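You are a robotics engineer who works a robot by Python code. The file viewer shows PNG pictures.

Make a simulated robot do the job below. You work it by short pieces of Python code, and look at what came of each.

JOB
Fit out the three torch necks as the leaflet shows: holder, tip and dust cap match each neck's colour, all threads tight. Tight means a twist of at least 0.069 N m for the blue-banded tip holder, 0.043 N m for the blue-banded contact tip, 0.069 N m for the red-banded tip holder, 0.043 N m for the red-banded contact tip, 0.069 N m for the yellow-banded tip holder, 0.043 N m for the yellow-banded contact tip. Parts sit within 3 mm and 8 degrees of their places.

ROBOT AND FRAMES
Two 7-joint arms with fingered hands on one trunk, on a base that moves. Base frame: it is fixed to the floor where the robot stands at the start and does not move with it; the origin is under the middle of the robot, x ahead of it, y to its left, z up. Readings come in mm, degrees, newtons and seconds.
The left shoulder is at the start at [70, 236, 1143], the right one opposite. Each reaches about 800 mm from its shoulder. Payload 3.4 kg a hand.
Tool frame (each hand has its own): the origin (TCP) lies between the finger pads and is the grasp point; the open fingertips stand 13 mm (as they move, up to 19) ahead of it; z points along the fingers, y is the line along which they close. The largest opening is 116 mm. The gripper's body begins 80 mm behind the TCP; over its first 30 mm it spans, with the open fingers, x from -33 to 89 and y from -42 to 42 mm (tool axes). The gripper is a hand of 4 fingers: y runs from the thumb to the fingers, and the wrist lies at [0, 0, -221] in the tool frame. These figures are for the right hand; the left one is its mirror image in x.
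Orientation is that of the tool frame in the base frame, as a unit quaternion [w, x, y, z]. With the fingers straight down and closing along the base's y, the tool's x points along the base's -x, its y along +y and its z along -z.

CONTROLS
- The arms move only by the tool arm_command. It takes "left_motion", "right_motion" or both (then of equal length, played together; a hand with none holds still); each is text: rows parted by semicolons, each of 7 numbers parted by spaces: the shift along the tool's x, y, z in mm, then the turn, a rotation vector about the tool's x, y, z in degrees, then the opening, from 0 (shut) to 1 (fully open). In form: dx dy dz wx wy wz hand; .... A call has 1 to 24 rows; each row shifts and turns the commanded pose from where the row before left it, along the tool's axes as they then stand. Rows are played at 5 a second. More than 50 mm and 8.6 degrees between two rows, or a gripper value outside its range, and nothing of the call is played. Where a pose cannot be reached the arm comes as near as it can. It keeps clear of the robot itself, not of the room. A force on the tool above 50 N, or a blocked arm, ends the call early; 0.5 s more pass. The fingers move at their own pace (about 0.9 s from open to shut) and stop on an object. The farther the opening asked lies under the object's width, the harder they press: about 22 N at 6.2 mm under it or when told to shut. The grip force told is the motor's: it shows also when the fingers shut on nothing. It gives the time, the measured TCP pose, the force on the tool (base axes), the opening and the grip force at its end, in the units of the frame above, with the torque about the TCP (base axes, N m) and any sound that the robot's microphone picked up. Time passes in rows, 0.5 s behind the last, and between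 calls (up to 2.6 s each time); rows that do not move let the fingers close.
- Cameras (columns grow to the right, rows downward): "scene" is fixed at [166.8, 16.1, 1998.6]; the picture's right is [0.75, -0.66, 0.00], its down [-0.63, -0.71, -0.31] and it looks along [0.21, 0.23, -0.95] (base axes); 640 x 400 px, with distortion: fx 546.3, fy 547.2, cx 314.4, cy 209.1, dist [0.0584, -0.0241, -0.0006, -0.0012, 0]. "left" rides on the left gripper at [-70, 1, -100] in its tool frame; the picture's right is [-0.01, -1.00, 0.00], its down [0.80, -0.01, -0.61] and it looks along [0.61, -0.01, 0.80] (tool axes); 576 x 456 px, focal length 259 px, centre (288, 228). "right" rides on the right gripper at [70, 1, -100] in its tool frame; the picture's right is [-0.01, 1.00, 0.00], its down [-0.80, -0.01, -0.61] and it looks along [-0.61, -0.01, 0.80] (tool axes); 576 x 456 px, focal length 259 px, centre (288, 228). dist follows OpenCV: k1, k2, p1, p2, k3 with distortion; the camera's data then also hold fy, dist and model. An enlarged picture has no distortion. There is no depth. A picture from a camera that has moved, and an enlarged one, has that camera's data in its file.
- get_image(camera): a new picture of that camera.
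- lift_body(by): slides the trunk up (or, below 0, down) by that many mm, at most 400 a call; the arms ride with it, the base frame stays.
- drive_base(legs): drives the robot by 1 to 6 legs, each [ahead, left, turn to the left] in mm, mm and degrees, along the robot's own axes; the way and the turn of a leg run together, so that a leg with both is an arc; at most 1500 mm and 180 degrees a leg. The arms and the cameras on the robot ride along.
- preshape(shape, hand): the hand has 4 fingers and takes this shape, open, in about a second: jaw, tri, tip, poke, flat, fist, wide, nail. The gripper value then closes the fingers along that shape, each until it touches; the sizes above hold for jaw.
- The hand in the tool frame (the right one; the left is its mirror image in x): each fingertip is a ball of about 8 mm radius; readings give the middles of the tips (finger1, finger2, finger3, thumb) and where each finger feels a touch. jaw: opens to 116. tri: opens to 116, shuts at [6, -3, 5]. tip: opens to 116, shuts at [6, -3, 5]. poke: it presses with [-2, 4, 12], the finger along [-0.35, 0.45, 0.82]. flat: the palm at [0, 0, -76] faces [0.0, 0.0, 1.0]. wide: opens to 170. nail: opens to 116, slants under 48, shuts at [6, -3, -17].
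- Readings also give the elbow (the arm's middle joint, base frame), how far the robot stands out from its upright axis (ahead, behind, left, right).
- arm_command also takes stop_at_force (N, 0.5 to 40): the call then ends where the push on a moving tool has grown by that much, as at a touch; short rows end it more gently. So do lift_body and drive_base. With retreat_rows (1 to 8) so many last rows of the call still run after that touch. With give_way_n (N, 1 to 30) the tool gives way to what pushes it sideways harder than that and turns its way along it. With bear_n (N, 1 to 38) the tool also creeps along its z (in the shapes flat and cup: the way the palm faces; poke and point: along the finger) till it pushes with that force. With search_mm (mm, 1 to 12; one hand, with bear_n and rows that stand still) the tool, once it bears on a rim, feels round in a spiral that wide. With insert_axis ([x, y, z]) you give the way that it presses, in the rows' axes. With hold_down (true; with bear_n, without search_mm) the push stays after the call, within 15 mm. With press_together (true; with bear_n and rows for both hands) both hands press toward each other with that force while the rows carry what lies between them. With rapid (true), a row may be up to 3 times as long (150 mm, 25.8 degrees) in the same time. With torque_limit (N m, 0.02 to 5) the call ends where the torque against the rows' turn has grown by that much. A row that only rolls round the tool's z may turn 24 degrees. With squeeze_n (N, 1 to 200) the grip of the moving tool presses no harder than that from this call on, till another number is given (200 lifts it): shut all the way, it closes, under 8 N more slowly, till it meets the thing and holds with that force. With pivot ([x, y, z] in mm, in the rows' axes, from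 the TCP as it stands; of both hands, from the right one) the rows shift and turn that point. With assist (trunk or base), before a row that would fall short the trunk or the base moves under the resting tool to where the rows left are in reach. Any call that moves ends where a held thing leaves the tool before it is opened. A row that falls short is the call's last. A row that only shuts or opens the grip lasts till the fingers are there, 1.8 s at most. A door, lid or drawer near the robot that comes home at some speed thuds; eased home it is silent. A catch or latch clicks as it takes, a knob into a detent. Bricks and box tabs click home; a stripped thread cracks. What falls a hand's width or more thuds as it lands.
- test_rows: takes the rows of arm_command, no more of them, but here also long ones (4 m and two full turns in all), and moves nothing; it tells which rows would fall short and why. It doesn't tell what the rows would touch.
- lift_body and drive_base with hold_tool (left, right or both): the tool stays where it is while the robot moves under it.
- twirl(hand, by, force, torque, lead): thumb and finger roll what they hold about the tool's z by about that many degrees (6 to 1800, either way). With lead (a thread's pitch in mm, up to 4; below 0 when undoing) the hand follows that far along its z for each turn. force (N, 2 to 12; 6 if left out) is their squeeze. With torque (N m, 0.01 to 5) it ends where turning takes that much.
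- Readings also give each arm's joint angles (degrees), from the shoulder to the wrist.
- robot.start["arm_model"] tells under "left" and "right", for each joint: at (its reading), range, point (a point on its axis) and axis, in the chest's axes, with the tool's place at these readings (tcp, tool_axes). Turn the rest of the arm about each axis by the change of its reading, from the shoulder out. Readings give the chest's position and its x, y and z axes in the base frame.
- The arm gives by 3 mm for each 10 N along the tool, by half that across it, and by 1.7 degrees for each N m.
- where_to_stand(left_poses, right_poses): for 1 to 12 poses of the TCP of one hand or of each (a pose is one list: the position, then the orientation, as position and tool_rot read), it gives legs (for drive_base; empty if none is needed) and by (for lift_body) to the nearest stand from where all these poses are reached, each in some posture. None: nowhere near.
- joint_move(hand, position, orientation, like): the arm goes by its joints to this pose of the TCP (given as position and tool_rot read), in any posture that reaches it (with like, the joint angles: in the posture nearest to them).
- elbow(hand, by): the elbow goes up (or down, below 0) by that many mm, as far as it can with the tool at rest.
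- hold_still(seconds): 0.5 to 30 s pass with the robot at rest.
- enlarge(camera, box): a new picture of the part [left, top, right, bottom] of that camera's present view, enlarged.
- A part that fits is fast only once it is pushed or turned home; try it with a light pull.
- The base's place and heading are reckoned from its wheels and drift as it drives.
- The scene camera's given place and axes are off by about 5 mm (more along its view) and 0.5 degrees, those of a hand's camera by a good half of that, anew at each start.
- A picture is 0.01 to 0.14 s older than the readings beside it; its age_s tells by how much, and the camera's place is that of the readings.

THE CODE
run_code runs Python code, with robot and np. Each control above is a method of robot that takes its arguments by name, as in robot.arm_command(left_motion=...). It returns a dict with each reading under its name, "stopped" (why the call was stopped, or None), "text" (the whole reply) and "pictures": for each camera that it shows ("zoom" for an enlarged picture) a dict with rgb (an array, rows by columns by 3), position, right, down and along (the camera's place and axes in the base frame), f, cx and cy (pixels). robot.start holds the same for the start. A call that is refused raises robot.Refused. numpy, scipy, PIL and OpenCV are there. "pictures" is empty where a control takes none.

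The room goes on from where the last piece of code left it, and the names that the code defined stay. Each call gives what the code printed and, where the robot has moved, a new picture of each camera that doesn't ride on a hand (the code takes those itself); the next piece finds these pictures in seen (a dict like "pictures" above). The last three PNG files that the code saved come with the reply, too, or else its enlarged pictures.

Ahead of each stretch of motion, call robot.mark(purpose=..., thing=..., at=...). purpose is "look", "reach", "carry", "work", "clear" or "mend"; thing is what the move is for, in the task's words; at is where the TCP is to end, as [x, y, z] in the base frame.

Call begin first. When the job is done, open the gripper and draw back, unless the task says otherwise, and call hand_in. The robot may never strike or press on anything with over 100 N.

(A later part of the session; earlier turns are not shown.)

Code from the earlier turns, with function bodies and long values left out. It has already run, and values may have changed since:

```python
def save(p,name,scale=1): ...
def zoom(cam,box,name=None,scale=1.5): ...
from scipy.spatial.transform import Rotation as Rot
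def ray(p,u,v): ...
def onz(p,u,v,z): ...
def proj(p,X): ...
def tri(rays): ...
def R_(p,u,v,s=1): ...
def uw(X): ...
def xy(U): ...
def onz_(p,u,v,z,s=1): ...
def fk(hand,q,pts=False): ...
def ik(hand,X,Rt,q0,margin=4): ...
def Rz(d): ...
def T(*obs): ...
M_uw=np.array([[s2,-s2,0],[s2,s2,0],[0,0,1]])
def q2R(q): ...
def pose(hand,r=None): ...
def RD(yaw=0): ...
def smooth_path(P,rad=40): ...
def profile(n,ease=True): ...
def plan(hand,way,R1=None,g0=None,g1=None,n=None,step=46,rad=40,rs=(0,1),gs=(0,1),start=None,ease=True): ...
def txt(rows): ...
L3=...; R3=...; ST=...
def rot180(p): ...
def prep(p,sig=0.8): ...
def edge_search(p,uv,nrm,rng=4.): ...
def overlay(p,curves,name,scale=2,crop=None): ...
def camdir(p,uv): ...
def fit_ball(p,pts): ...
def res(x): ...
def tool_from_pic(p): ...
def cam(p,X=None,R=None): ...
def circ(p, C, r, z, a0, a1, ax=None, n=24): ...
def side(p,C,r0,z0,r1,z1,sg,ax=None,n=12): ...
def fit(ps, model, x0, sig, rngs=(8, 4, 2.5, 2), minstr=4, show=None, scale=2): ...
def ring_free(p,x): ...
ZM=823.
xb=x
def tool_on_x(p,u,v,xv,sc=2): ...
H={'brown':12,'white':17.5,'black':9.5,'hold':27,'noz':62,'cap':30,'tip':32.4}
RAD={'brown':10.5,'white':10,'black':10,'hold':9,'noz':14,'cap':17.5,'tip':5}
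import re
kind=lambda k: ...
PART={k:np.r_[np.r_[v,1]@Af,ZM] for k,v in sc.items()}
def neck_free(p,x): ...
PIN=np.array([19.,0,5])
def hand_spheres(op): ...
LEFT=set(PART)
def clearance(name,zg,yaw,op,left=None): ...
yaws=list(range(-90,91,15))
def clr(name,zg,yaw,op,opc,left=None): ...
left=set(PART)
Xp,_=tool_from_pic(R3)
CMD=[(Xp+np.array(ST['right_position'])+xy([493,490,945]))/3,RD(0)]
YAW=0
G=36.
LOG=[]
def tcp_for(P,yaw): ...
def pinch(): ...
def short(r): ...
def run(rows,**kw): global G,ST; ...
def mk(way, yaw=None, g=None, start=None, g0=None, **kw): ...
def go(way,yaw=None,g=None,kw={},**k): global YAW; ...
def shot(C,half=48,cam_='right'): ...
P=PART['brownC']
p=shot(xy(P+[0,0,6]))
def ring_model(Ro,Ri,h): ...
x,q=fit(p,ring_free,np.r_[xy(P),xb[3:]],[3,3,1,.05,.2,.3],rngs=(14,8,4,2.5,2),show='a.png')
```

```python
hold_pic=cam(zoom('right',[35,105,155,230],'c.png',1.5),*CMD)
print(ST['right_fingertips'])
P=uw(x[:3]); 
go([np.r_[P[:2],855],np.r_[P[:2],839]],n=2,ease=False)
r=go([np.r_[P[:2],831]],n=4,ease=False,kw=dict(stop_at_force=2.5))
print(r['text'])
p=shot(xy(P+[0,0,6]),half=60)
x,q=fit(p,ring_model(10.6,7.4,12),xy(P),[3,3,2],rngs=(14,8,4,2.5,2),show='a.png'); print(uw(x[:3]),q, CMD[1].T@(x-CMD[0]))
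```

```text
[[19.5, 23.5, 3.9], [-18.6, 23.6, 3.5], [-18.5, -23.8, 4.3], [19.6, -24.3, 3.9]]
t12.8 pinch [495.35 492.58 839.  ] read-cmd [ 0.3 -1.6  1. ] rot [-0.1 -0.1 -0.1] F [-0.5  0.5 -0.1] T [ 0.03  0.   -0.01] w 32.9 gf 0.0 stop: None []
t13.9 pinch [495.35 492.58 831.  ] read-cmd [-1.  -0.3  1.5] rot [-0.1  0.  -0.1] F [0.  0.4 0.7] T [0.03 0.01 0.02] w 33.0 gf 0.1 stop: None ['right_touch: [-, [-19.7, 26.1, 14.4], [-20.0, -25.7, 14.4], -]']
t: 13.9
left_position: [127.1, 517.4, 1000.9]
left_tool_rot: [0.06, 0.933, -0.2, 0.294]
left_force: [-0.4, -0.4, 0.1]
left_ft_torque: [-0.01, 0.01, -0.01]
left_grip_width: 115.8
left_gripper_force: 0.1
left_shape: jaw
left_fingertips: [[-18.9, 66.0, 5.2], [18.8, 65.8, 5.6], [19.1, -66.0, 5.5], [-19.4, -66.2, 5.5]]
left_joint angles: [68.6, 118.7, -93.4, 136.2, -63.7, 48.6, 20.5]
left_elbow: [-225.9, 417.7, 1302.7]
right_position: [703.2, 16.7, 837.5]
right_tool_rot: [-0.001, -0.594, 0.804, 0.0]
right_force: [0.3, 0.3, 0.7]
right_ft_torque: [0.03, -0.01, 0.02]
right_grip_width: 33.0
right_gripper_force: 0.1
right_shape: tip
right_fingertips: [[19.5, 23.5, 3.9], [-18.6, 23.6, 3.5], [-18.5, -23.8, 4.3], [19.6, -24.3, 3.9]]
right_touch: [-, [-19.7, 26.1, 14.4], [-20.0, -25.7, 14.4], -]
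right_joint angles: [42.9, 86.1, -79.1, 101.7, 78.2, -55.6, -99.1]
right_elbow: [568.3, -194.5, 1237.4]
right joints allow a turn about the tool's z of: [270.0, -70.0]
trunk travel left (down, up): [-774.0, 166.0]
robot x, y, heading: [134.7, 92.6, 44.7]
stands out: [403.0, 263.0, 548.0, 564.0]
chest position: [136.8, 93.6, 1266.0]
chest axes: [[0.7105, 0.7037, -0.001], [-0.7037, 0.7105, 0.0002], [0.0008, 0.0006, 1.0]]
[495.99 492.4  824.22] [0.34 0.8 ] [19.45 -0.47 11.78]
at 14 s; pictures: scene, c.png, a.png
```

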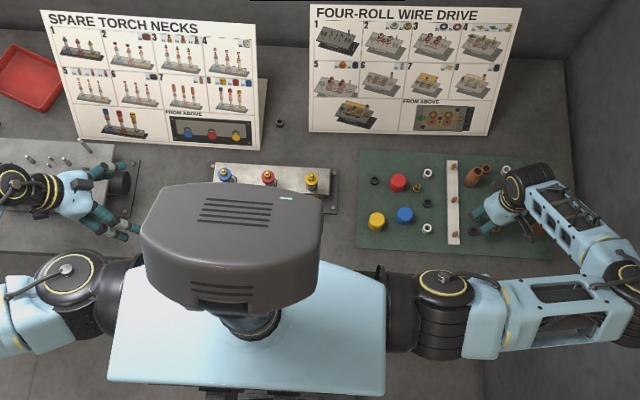

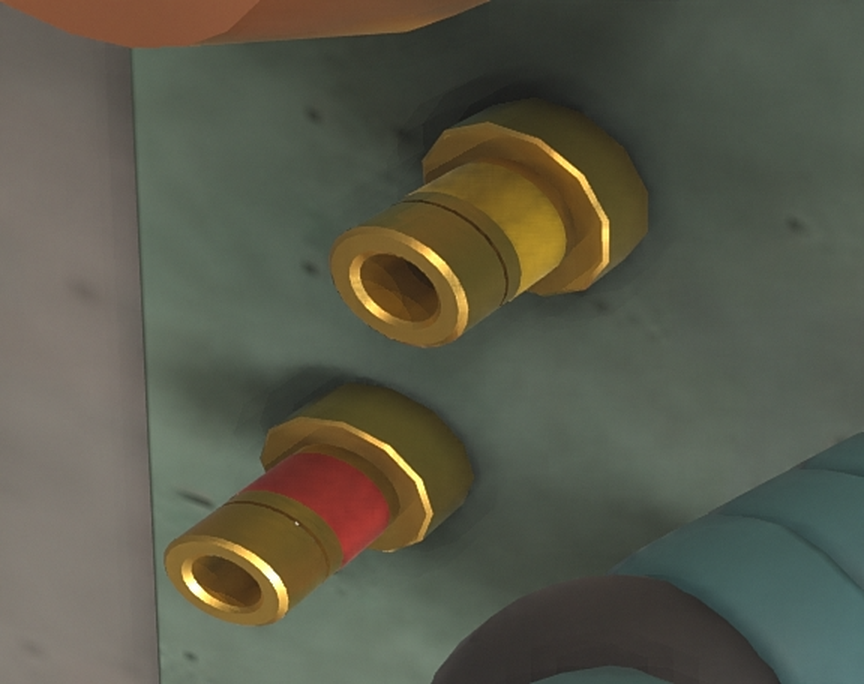

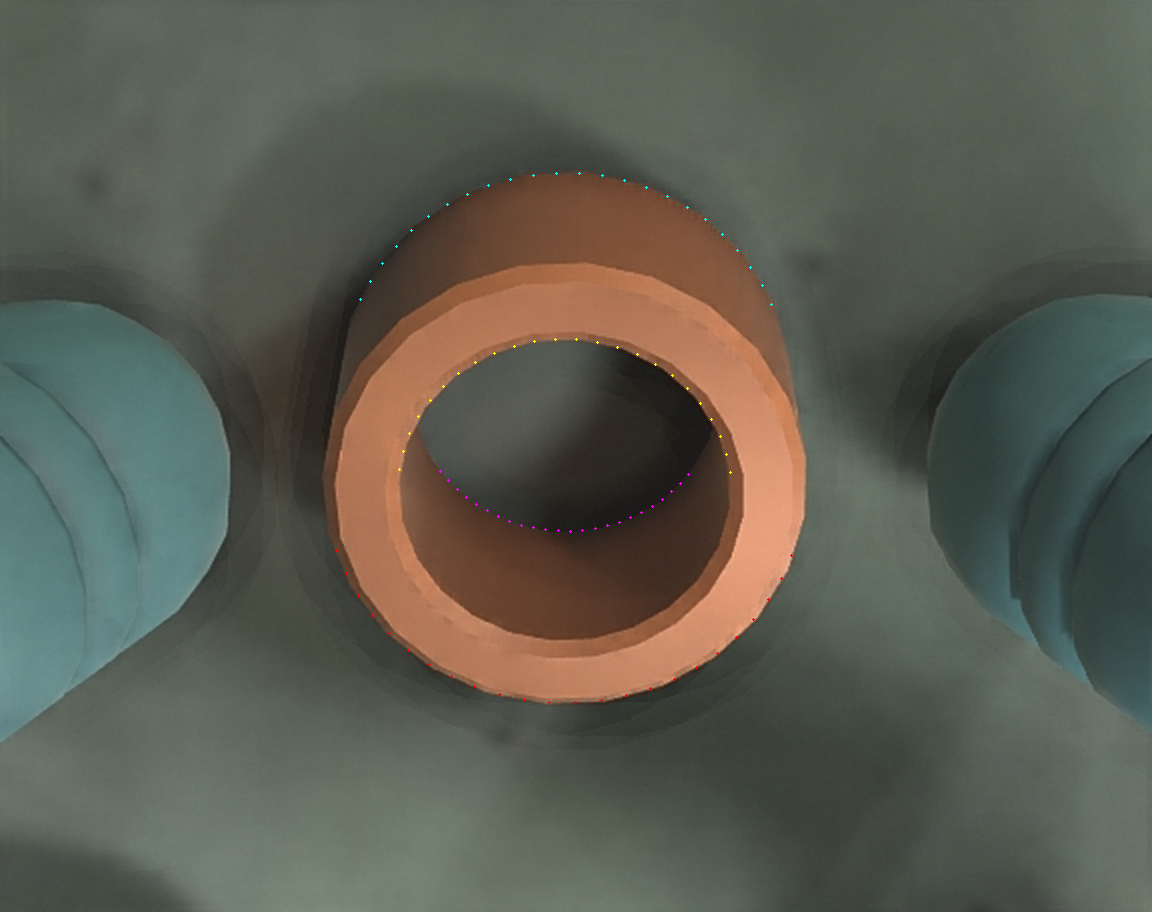

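```python
def grip(g,**kw):
    return run([np.r_[np.zeros(6),g/116]],**kw)
r=grip(16.5); print(r['right_fingertips'])
p=shot(xy(P+[0,0,6]),half=60)
x,q=fit(p,ring_model(10.6,7.4,12),xy(P),[3,3,2],rngs=(14,8,4,2.5,2),show='a.png'); print(uw(x[:3]),q, CMD[1].T@(x-CMD[0]))
save(robot.get_image(camera='right')['pictures']['right'],'b.png',1.5)
```

```text
t15.6 pinch [495.35 492.58 831.  ] read-cmd [-0.9 -0.7  1.4] rot [-0.1 -0.1 -0.1] F [ 0.  -0.1  0.4] T [-0.01 -0.01  0.  ] w 15.5 gf 4.1 stop: None ['right_mean force: [0.37, -0.11, 0.9]', 'right_touch: [[18.2, 10.7, 4.2], -, -, [19.0, -10.2, 4.9]]']
[[18.7, 16.2, 4.2], [-18.7, 5.9, 1.4], [-18.5, -7.3, 1.0], [19.4, -15.2, 4.4]]
[495.03 492.25 824.33] [0.29 0.76] [19.14  0.44 11.67]
at 16 s; pictures: scene, a.png, b.png
```

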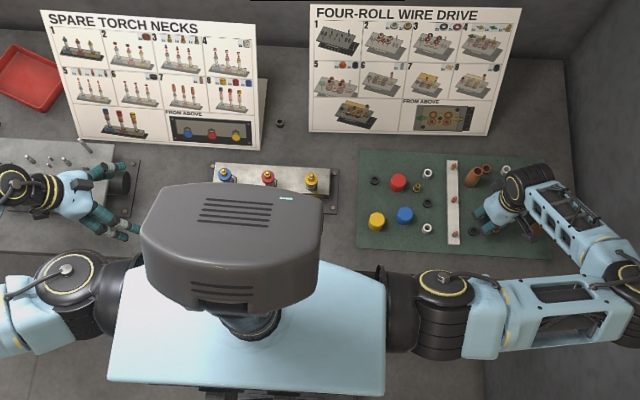

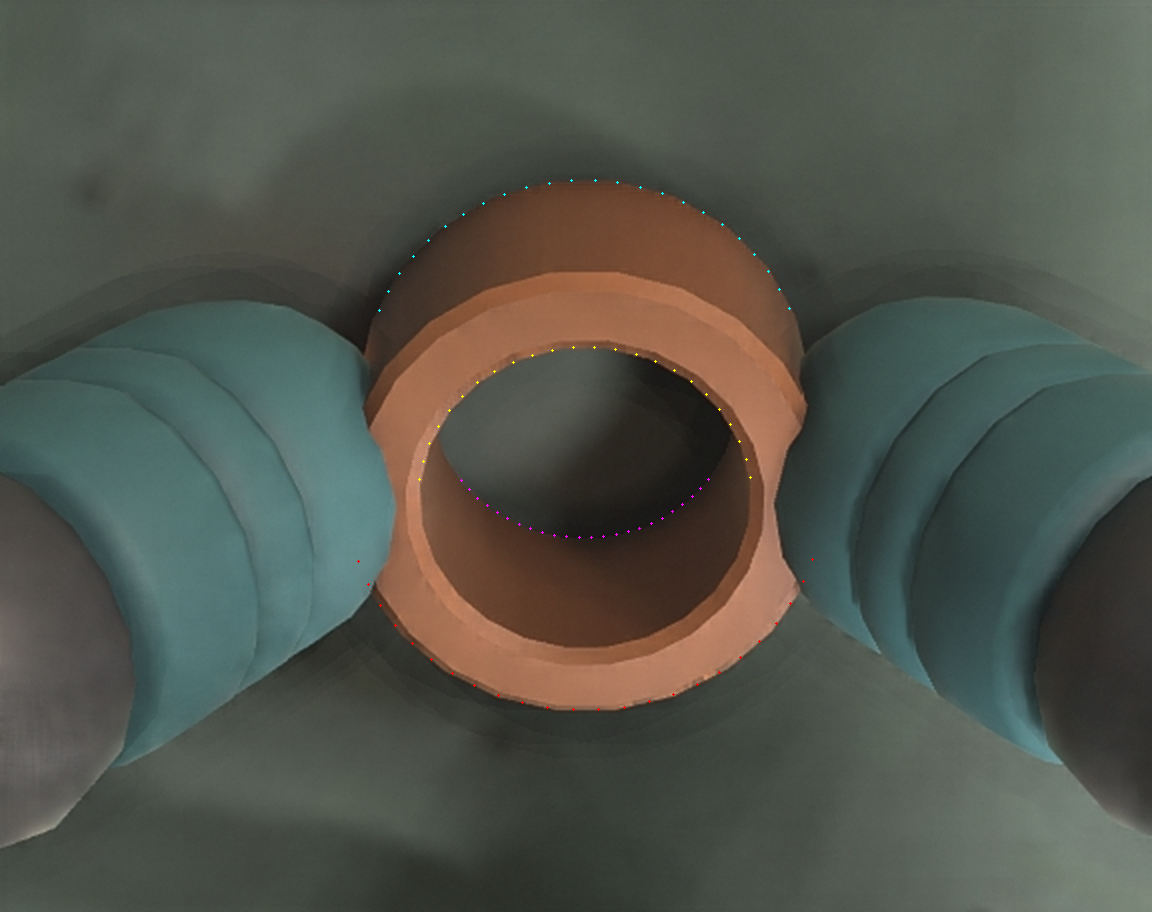

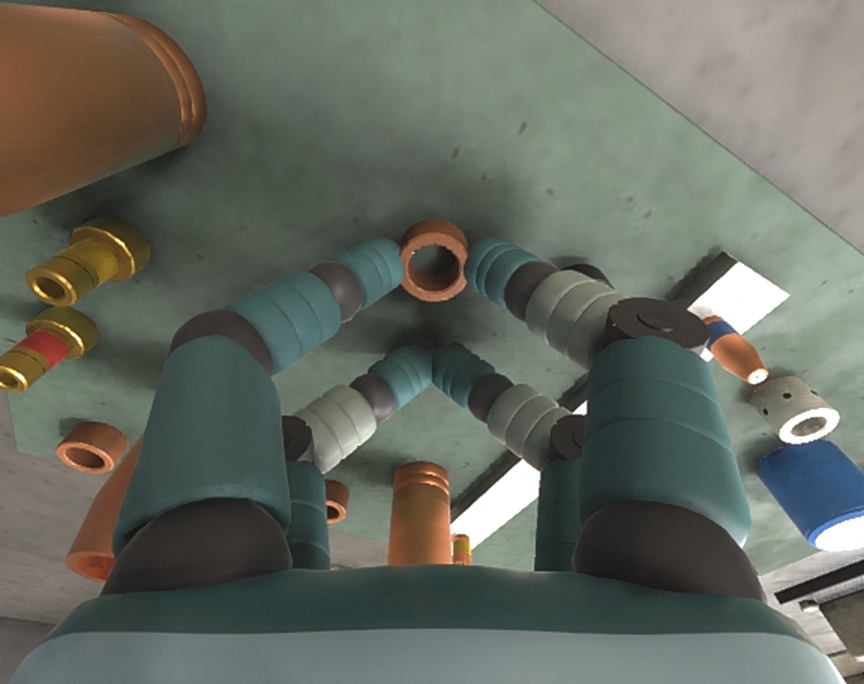

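```python
NECK={'B':np.array([-96.8,542.2,948.5]),'R':np.array([-7.2,542.1,948.5]),'Y':np.array([82.5,541.9,948.5])}
N=NECK['B']; P=pinch()
robot.mark(purpose='carry',thing='brown insulating ring to the blue neck',at=list(tcp_for(N+[0,0,8],0)))
way=[P+[0,0,115],np.r_[250,525,1015],np.r_[N[0],N[1],1022],N+[0,0,46]]
rows=mk(way,0,rs=(.2,.8),rad=45); print(len(rows),robot.test_rows(right_motion=txt(rows))['text'][:200])
go(way,0,rs=(.2,.8),rad=45)
def lshot(C,half=48):
    u,v=proj(L3,C); hx=half; hy=half*456/576
    return rot180(zoom('left',[u-hx,v-hy,u+hx,v+hy]))
pr=shot(xy(N+[0,0,25]),half=70); save(pr,'a.png',2)
pl=lshot(xy(N+[0,0,28])); save(pl,'b.png',2)
prw=cam(robot.get_image(camera='right')['pictures']['right'],*CMD); save(prw,'c.png',1.5)
```

```text
18 every row is in reach
right fingertips at the last pose, as now bent (base frame): [[303.0, 464.0, 996.0], [337.0, 483.0, 999.0], [346.0, 474.0, 999.0], [325.0, 442.0, 996.0]]
t20.5 pinch [-96.8 542.2 994.5] read-cmd [-2.  -1.2  1. ] rot [ 0.1 -0.1 -0.1] F [-0.1 -0.1 -1.1] T [ 0.01 -0.01 -0.01] w 15.7 gf 0.5 stop: None ['right_touch: [[18.5, 11.0, 5.1], -, -, [19.1, -10.2, 5.6]]']
at 21 s; pictures: scene, a.png, b.png, c.png
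```

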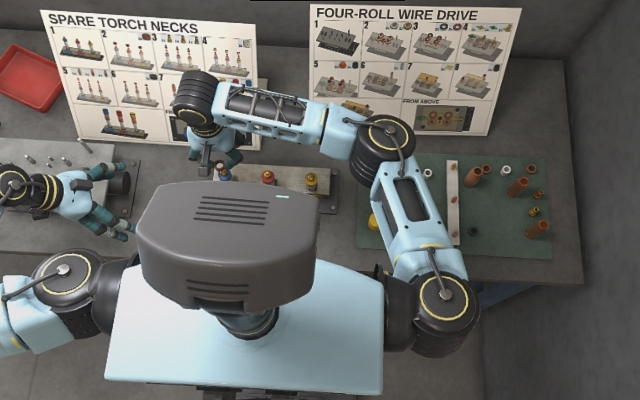

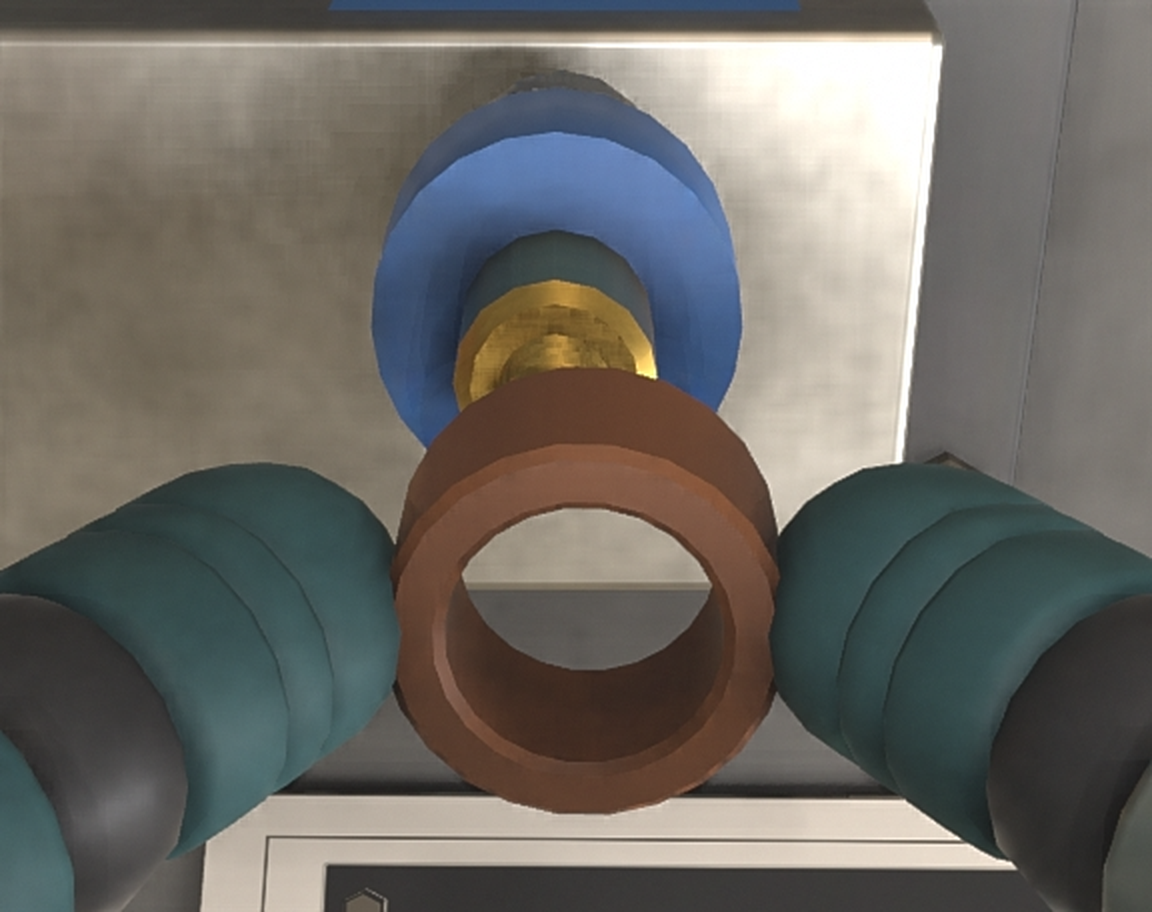

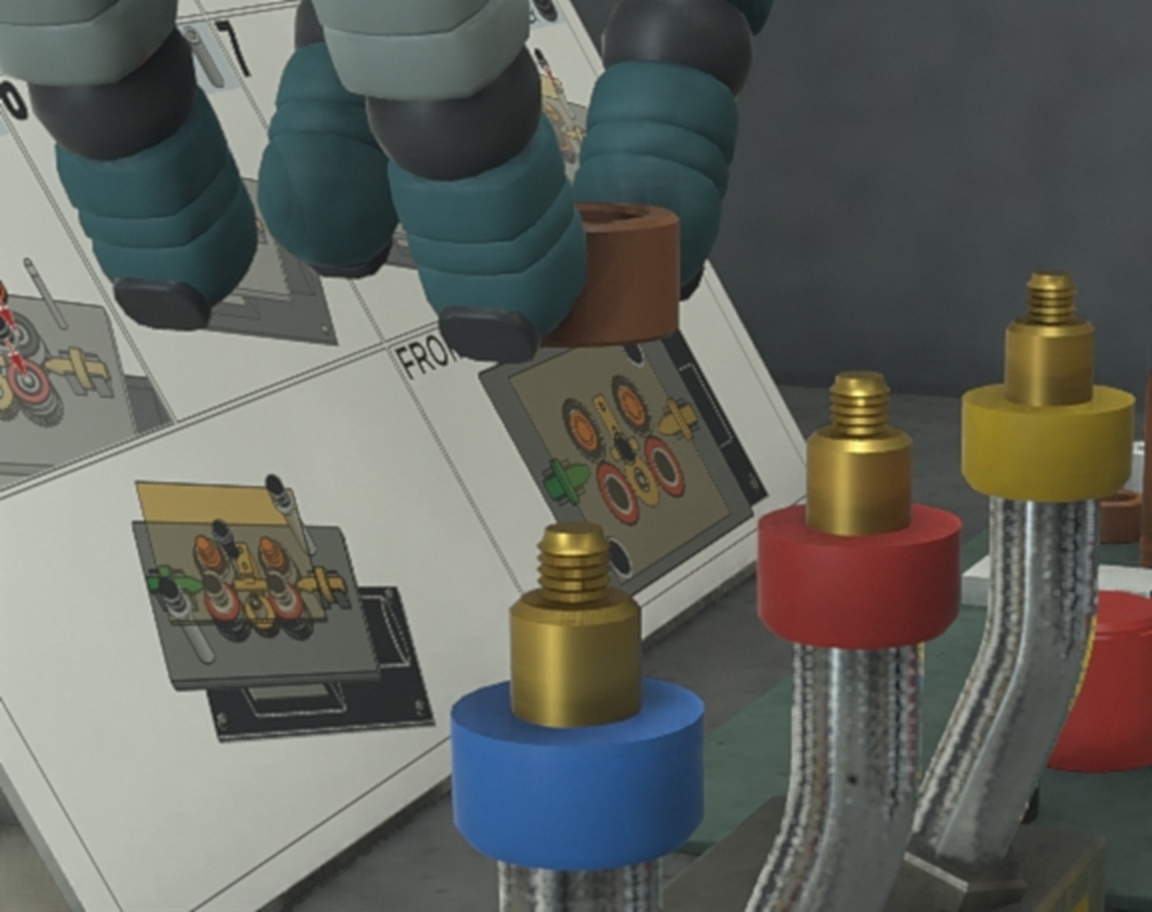

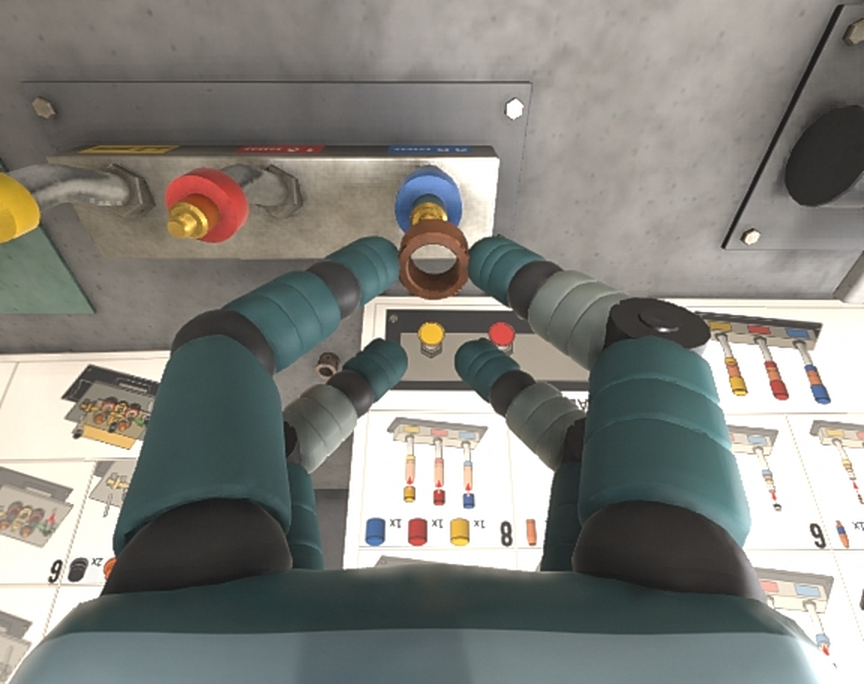

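```python
print(ST['right_fingertips'])
def collar_top(p,x):
    C=x[:3];Rc_,hc,Rb=x[3:6]
    return [circ(p,C,Rc_,0,-115,115,n=40),circ(p,C,Rc_,-hc,-55,55),circ(p,C,Rb,0,-60,60,n=14),circ(p,C,Rb,10.8,-80,80,n=14)]
xn,q=fit(pr,collar_top,np.r_[xy(N+[2,0,0]),13.3,13,6.8],[3,3,2,.3,1,.3],rngs=(14,8,4,2.5,2)); print('neck',uw(xn[:3]),xn[3:],q)
xr,q=fit(pr,ring_model(10.6,7.4,12),CMD[0]+CMD[1]@[19.1,.4,11.7],[3,3,2],rngs=(10,6,4,2.5,2)); print('ring',uw(xr),q,CMD[1].T@(xr-CMD[0]))
overlay(pr,[proj(pr,c_) for c_ in collar_top(pr,xn)+ring_model(10.6,7.4,12)(pr,xr)],'a.png')
def collar_side(p,x):
    C=x[:3];Rc_=x[3];hc=x[4]
    return [side(p,C,Rc_,-hc+1,Rc_,-1,1),side(p,C,Rc_,-hc+1,Rc_,-1,-1),circ(p,C,Rc_,-hc,-80,80),circ(p,C,Rc_,0,100,130,n=8),circ(p,C,Rc_,0,230,260,n=8),circ(p,C,Rc_,0,-70,70)]
LN={}
for k in 'BRY':
    x,q=fit(pl,collar_side,np.r_[xy(NECK[k]),13.3,13],[1,1,2,.3,1],rngs=(10,6,4,2.5,2)); print(k,uw(x[:3]),x[3:],q); LN[k]=x
def ring_side(p,x):
    return [side(p,x[:3],10.6,1,10.6,11,1),circ(p,x[:3],10.6,.5,-15,80,n=14),circ(p,x[:3],10.1,12,100,170,n=10)]
x,q=fit(pl,ring_side,xr+xy([-2,-1.5,0]),[1,1,2],rngs=(10,6,4,2.5,2)); print('ring left',uw(x),q)
d=x-LN['B'][:3]; e=np.cross([0,0,1],LN['B'][:3]-pl['position']); e/=np.linalg.norm(e); print('lateral left-cam',d@e,'dz',d[2],'; right-cam',(xr-xn[:3])@e,(xr-xn[:3])[2],uw(xr-xn[:3]),uw(e))
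overlay(pl,[proj(pl,c_) for c_ in ring_side(pl,x)+sum([collar_side(pl,LN[k]) for k in 'BRY'],[])],'b.png')
prR=shot(xy(NECK['R']+[0,0,5]),half=48)
x,q=fit(prR,neck_free,np.r_[xy(NECK['R']+[2,0,0]),13.3,13,6.8,12,3.7,19.5],[3,3,2,.1,1,.3,1,.3,1],rngs=(14,8,4,2.5,2),show='c.png'); print(uw(x[:3]),x[3:],q)
```

```text
[[19.2, 18.2, 4.9], [-19.0, 15.2, 3.9], [-18.7, -16.1, 4.1], [19.8, -18.0, 5.2]]
neck [-95.38 543.02 947.97] [13.18 12.31  6.79] [0.28 0.96]
ring [-97.38 542.29 986.83] [0.54 0.97] [18.91  0.58 12.67]
B [-96.68 542.03 948.57] [13.22 13.12] [0.19 0.93]
R [ -7.1  541.9  948.87] [13.25 13.23] [0.42 0.88]
Y [ 82.53 541.8  949.21] [13.34 13.48] [0.2  0.95]
ring left [-99.11 540.57 988.45] [0.26 1.  ]
lateral left-cam -0.32604090301121613 dz 39.87627219631611 ; right-cam 0.15813260245805796 38.85207428349929 [-2.   -0.73 38.85] [-0.41  0.91 -0.  ]
[ -6.31 542.83 946.75] [13.26 11.96  6.82 12.2   3.88 19.21] [0.23 0.81]
at 21 s; pictures: a.png, b.png, c.png
```

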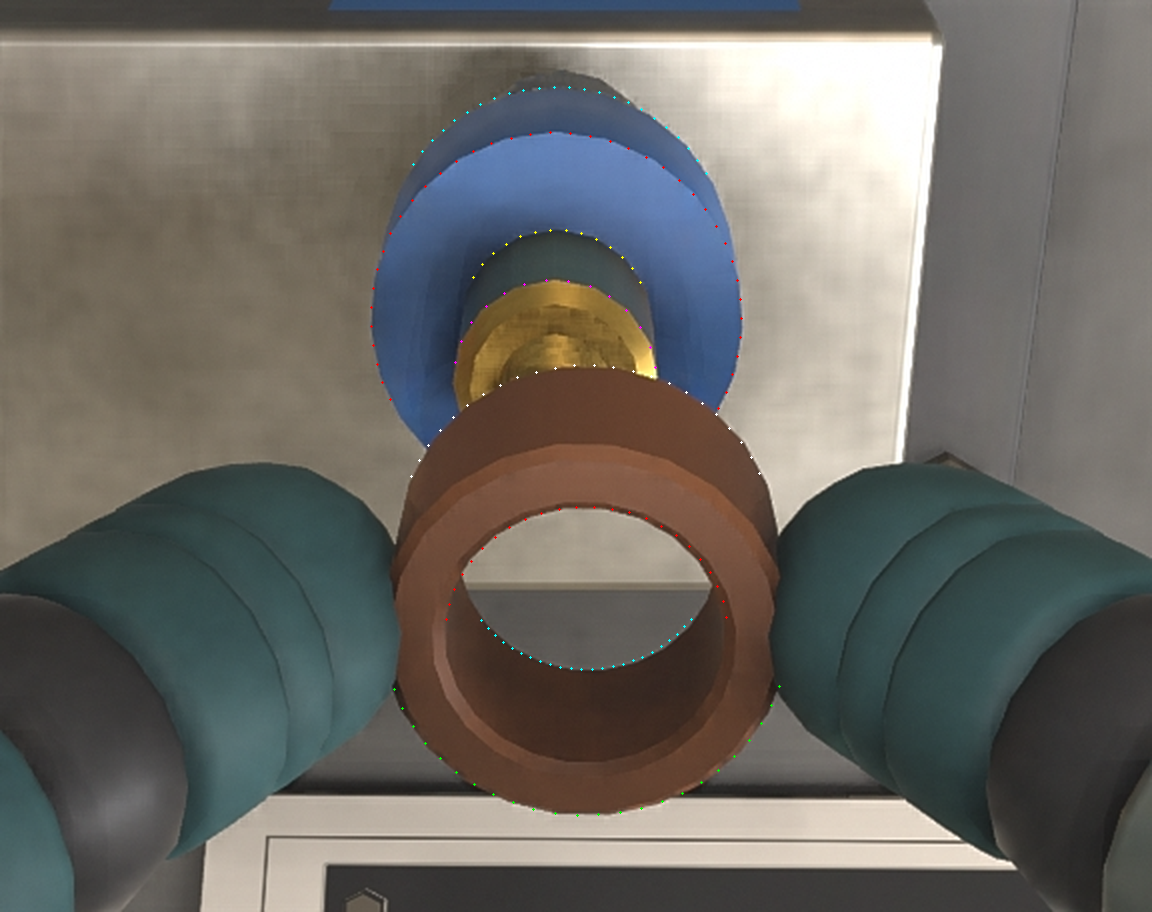

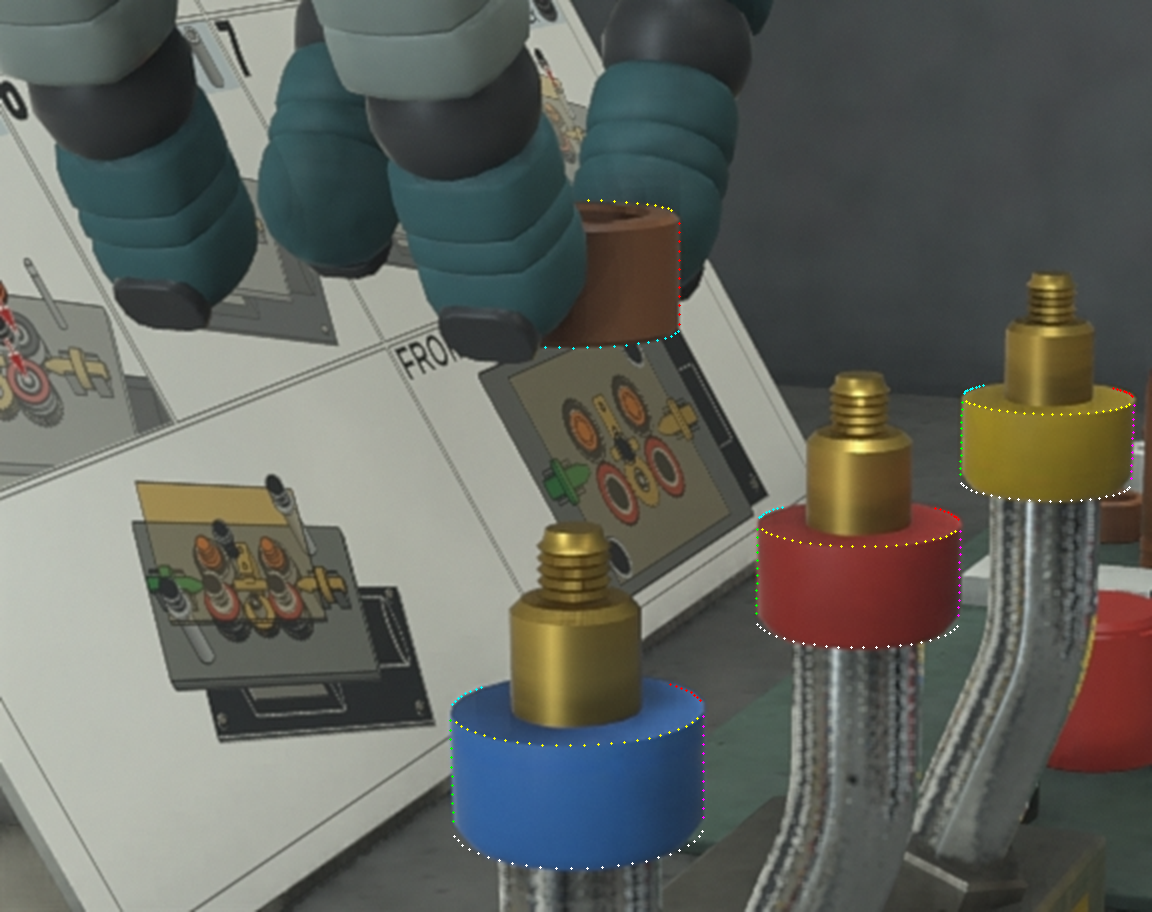

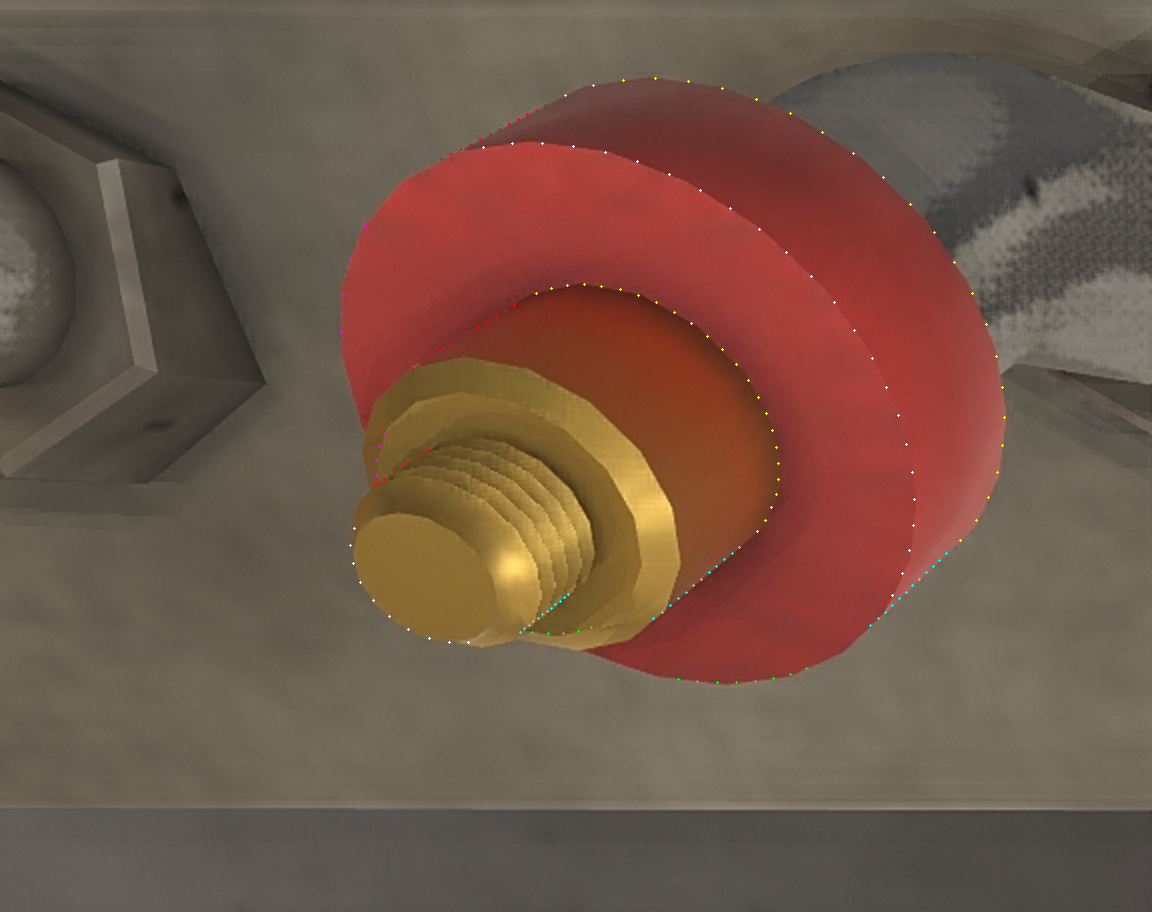

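```python
P=pinch()+[2.0,1.2,0]
rows=mk([P+[0,0,-14],P+[0,0,-25]],n=3,g=0,g0=0)
r=run(rows,squeeze_n=8); print(r['right_fingertips'])
pr=shot(xy(N+[0,0,15]),half=60); pl=lshot(xy(N+[0,0,18]))
def collar_only(p,x):
    C=x[:3]
    return [circ(p,C,13.2,0,-85,85,n=40),circ(p,C,13.2,-12.3,-55,55)]
xn,q=fit(pr,collar_only,xy([-95.38,543.02,947.97]),[2,2,1],rngs=(10,6,4,2.5,2)); print('neck',uw(xn),q)
xr,q=fit(pr,ring_model(10.6,7.4,12),CMD[0]+CMD[1]@[19.1,.4,11.7],[3,3,2],rngs=(10,6,4,2.5,2)); print('ring',uw(xr),q,CMD[1].T@(xr-CMD[0]),uw(xr-xn))
overlay(pr,[proj(pr,c_) for c_ in collar_only(pr,xn)+ring_model(10.6,7.4,12)(pr,xr)],'a.png')
xl,q=fit(pl,collar_side,LN['B'],[1,1,2,.01,.01],rngs=(10,6,4,2.5,2))
x,q=fit(pl,ring_side,xl[:3]+xr-xn,[1,1,2],rngs=(10,6,4,2.5,2)); d=x-xl[:3]; print('lateral',d@e,'dz',d[2],q)
overlay(pl,[proj(pl,c_) for c_ in ring_side(pl,x)+collar_side(pl,xl)],'b.png')
```

```text
t21.6 pinch [-94.8 543.4 969.5] read-cmd [ 0.  -0.4  0.6] rot [ 0.1 -0.1 -0.1] F [ 0.1 -0.6 -0.3] T [ 0.03 -0.01 -0.02] w 14.6 gf 7.9 stop: None ['right_touch: [[18.1, 10.7, 5.3], -, -, [18.5, -9.2, 4.1]]']
[[19.2, 17.0, 5.0], [-19.3, 6.4, 0.1], [-19.1, -6.6, 0.0], [18.6, -15.2, 3.8]]
neck [-95.63 542.75 947.81] [0.35 0.97]
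ring [-95.43 543.47 962.43] [0.45 0.89] [18.93  0.63 12.07] [ 0.21  0.72 14.62]
lateral 0.1493001906742787 dz 14.86431582701698 [0.33 0.89]
at 22 s; pictures: scene, a.png, b.png
```

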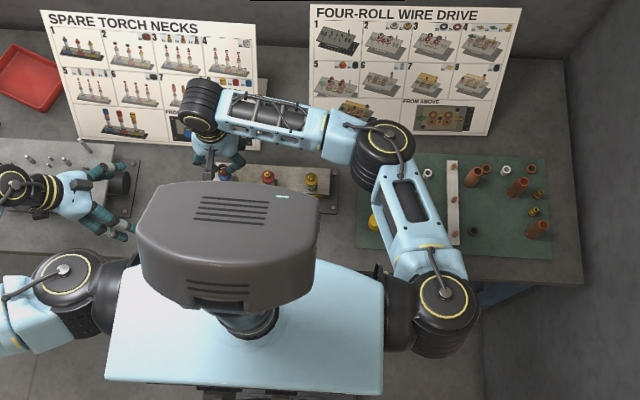

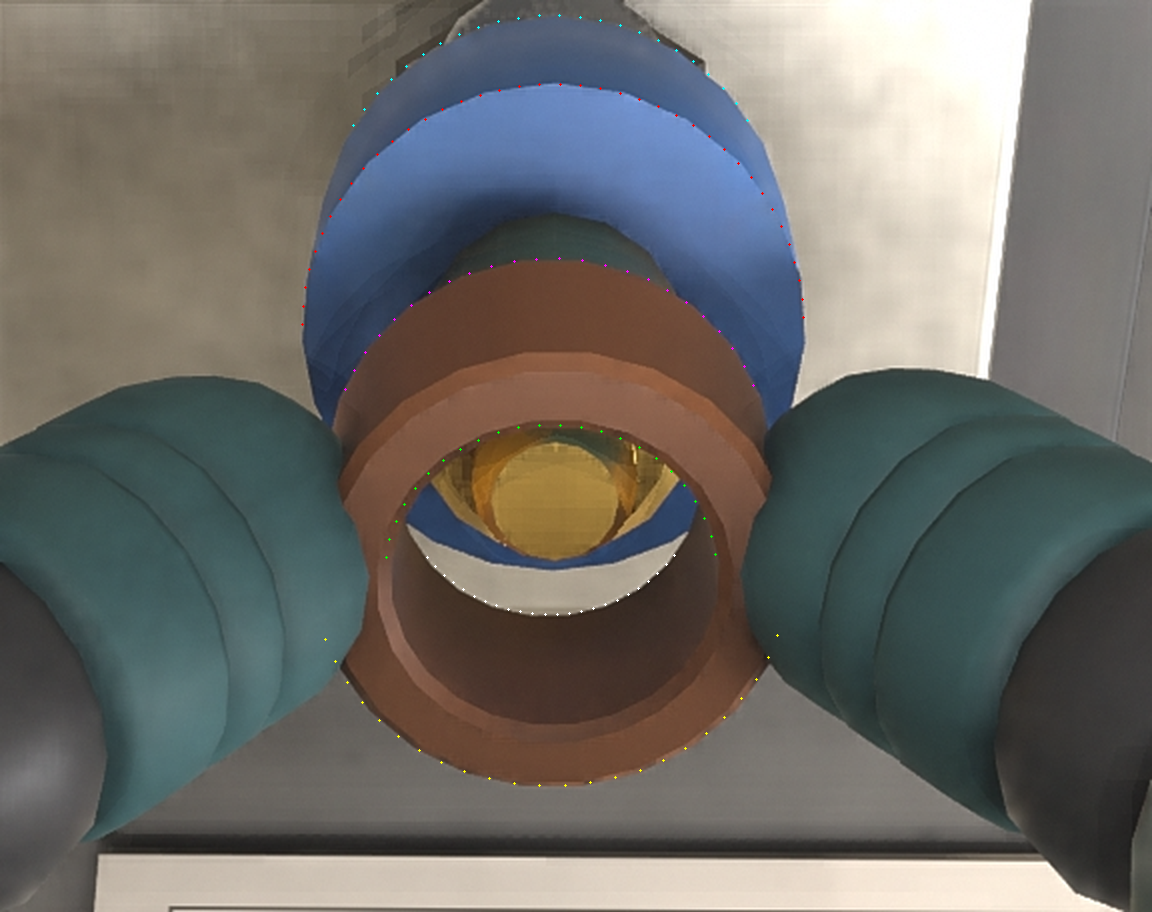

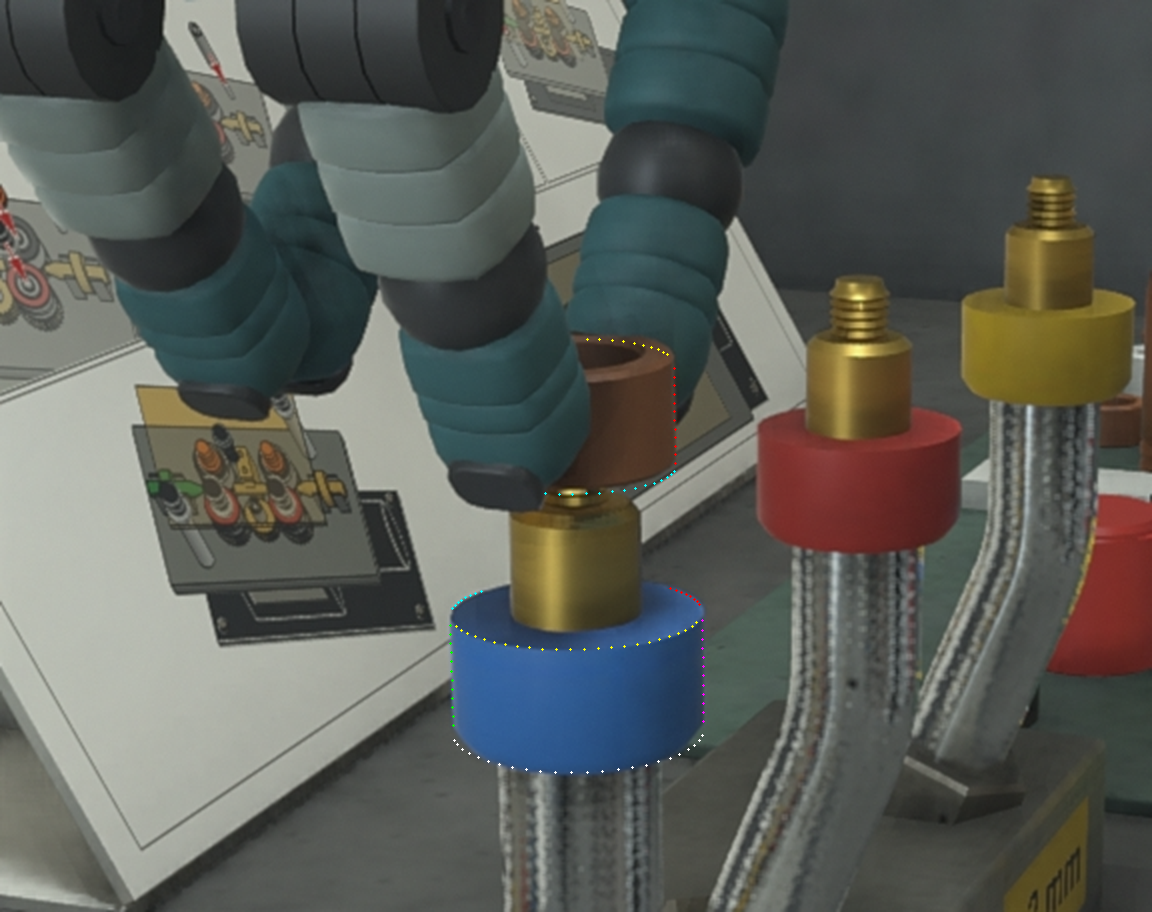

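```python
P=pinch()+[-.15,-.35,0]
r=go([P+[0,0,-1],P+[0,0,-16.5]],n=6,ease=False,rad=1,kw=dict(stop_at_force=4))
pr=shot(xy(N+[0,0,10]),half=60); pl=lshot(xy(N+[0,0,18])); save(pr,'a.png',1.5); save(pl,'b.png',1.5)
xn,q=fit(pr,collar_only,xy([-95.38,543.02,947.97]),[2,2,1],rngs=(10,6,4,2.5,2)); print('neck',uw(xn),q)
xr,q=fit(pr,ring_model(10.6,7.4,12),CMD[0]+CMD[1]@[19.1,.4,11.7],[3,3,2],rngs=(10,6,4,2.5,2)); print('ring',uw(xr),q,CMD[1].T@(xr-CMD[0]),uw(xr-xn))
```

```text
t23.2 pinch [-94.95 543.05 953.  ] read-cmd [-0.4 -0.   0.8] rot [-0.1 -0.2 -0.1] F [ 0.8 -0.6  0.9] T [-0.02  0.01  0.03] w 14.6 gf 8.3 stop: None ['right_touch: [[18.1, 10.9, 4.8], -, -, [18.7, -10.3, 3.9]]']
neck [-95.76 542.13 947.52] [0.37 0.72]
ring [-95.62 543.22 945.98] [0.37 0.77] [18.83  0.67 12.02] [ 0.14  1.1  -1.54]
at 23 s; pictures: scene, a.png, b.png
```

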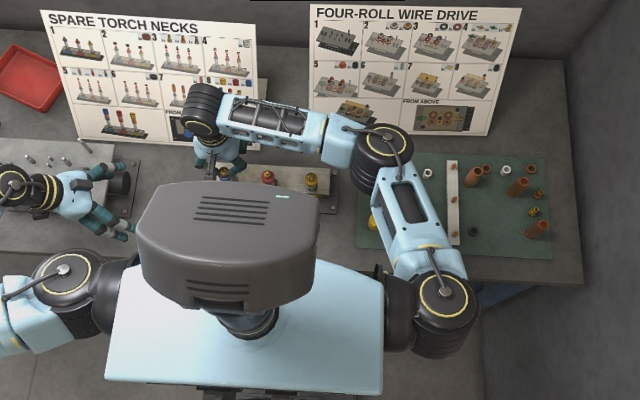

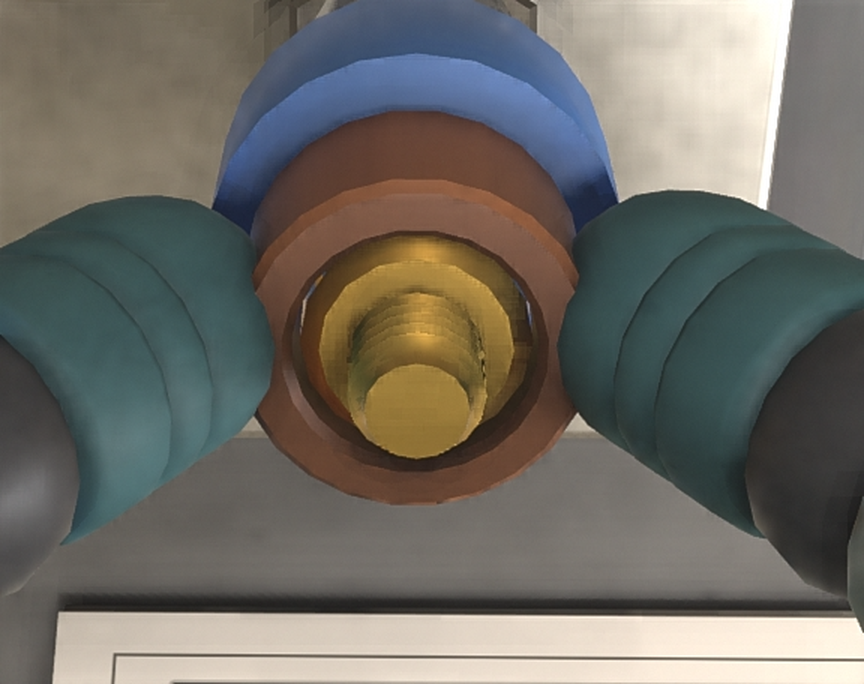

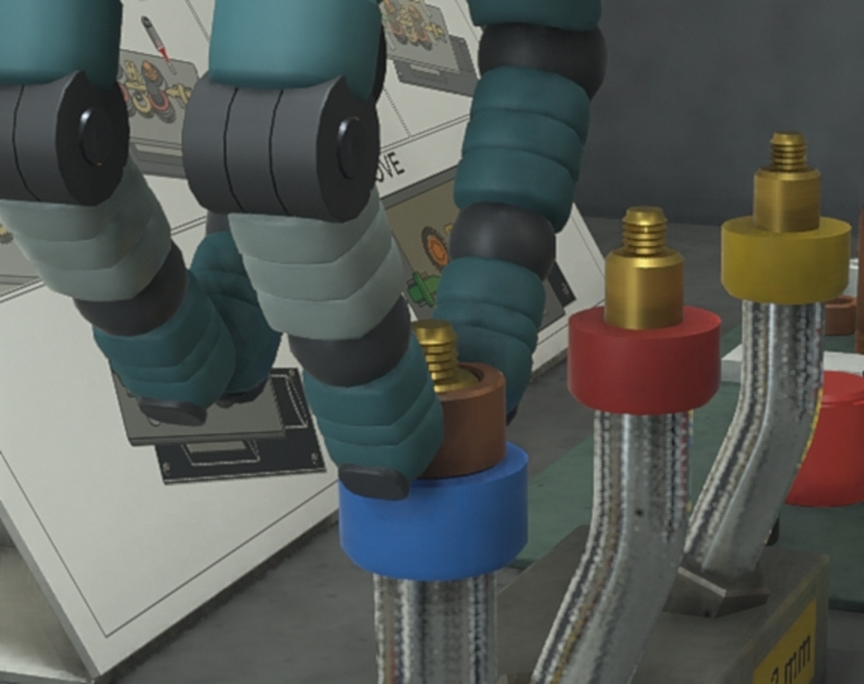

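```python
robot.mark(purpose='work',thing='press the brown ring home on the blue neck',at=list(tcp_for(pinch()+[0,0,-1],0)))
r=go([pinch()+[0,0,-2]],n=2,ease=False,kw=dict(stop_at_force=3))
robot.mark(purpose='clear',thing='brown ring on the blue neck',at=list(tcp_for(pinch()+[0,0,50],0)))
r=grip(31); print(r['right_fingertips'])
pr=shot(xy(N+[0,0,10]),half=60); pl=lshot(xy(N+[0,0,18])); save(pr,'a.png',1.5); save(pl,'b.png',1.5)
xn,q=fit(pr,collar_only,xy([-95.38,543.02,947.97]),[2,2,1],rngs=(10,6,4,2.5,2)); print('neck',uw(xn),q)
```

```text
planned end [-94.95 543.05 951.  ]
t24.3 pinch [-95.25 543.08 953.6 ] read-cmd [0. 0. 0.] rot [-0.  -0.1 -0.1] F [0.6 0.4 1.7] T [-0.03  0.03 -0.01] w 14.6 gf 8.0 stop: stopped in row 2 (right hand): the force on the tool changed by as much as was asked; the commanded pose now lies on the row's line, as far along as the tool got ['right_touch: [[17.8, 11.4, 4.1], -, -, [18.4, -9.8, 4.0]]', "stopped in row 2 (right hand): the force on the tool changed by as much as was asked; the commanded pose now lies on the row's line, as far along as the tool got"]
t25.6 pinch [-95.25 543.08 953.6 ] read-cmd [0.2 0.2 0.4] rot [-0.1 -0.2 -0.1] F [-0.2 -0.4  0. ] T [-0.05 -0.01  0.  ] w 31.0 gf 0.1 stop: None ['right_mean force: [0.08, 0.12, 0.81]']
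[[18.7, 23.7, 5.1], [-19.5, 21.6, 3.9], [-19.4, -21.5, 4.3], [19.3, -23.6, 5.7]]
neck [-96.07 542.31 948.15] [0.38 0.8 ]
at 26 s; pictures: scene, a.png, b.png
```

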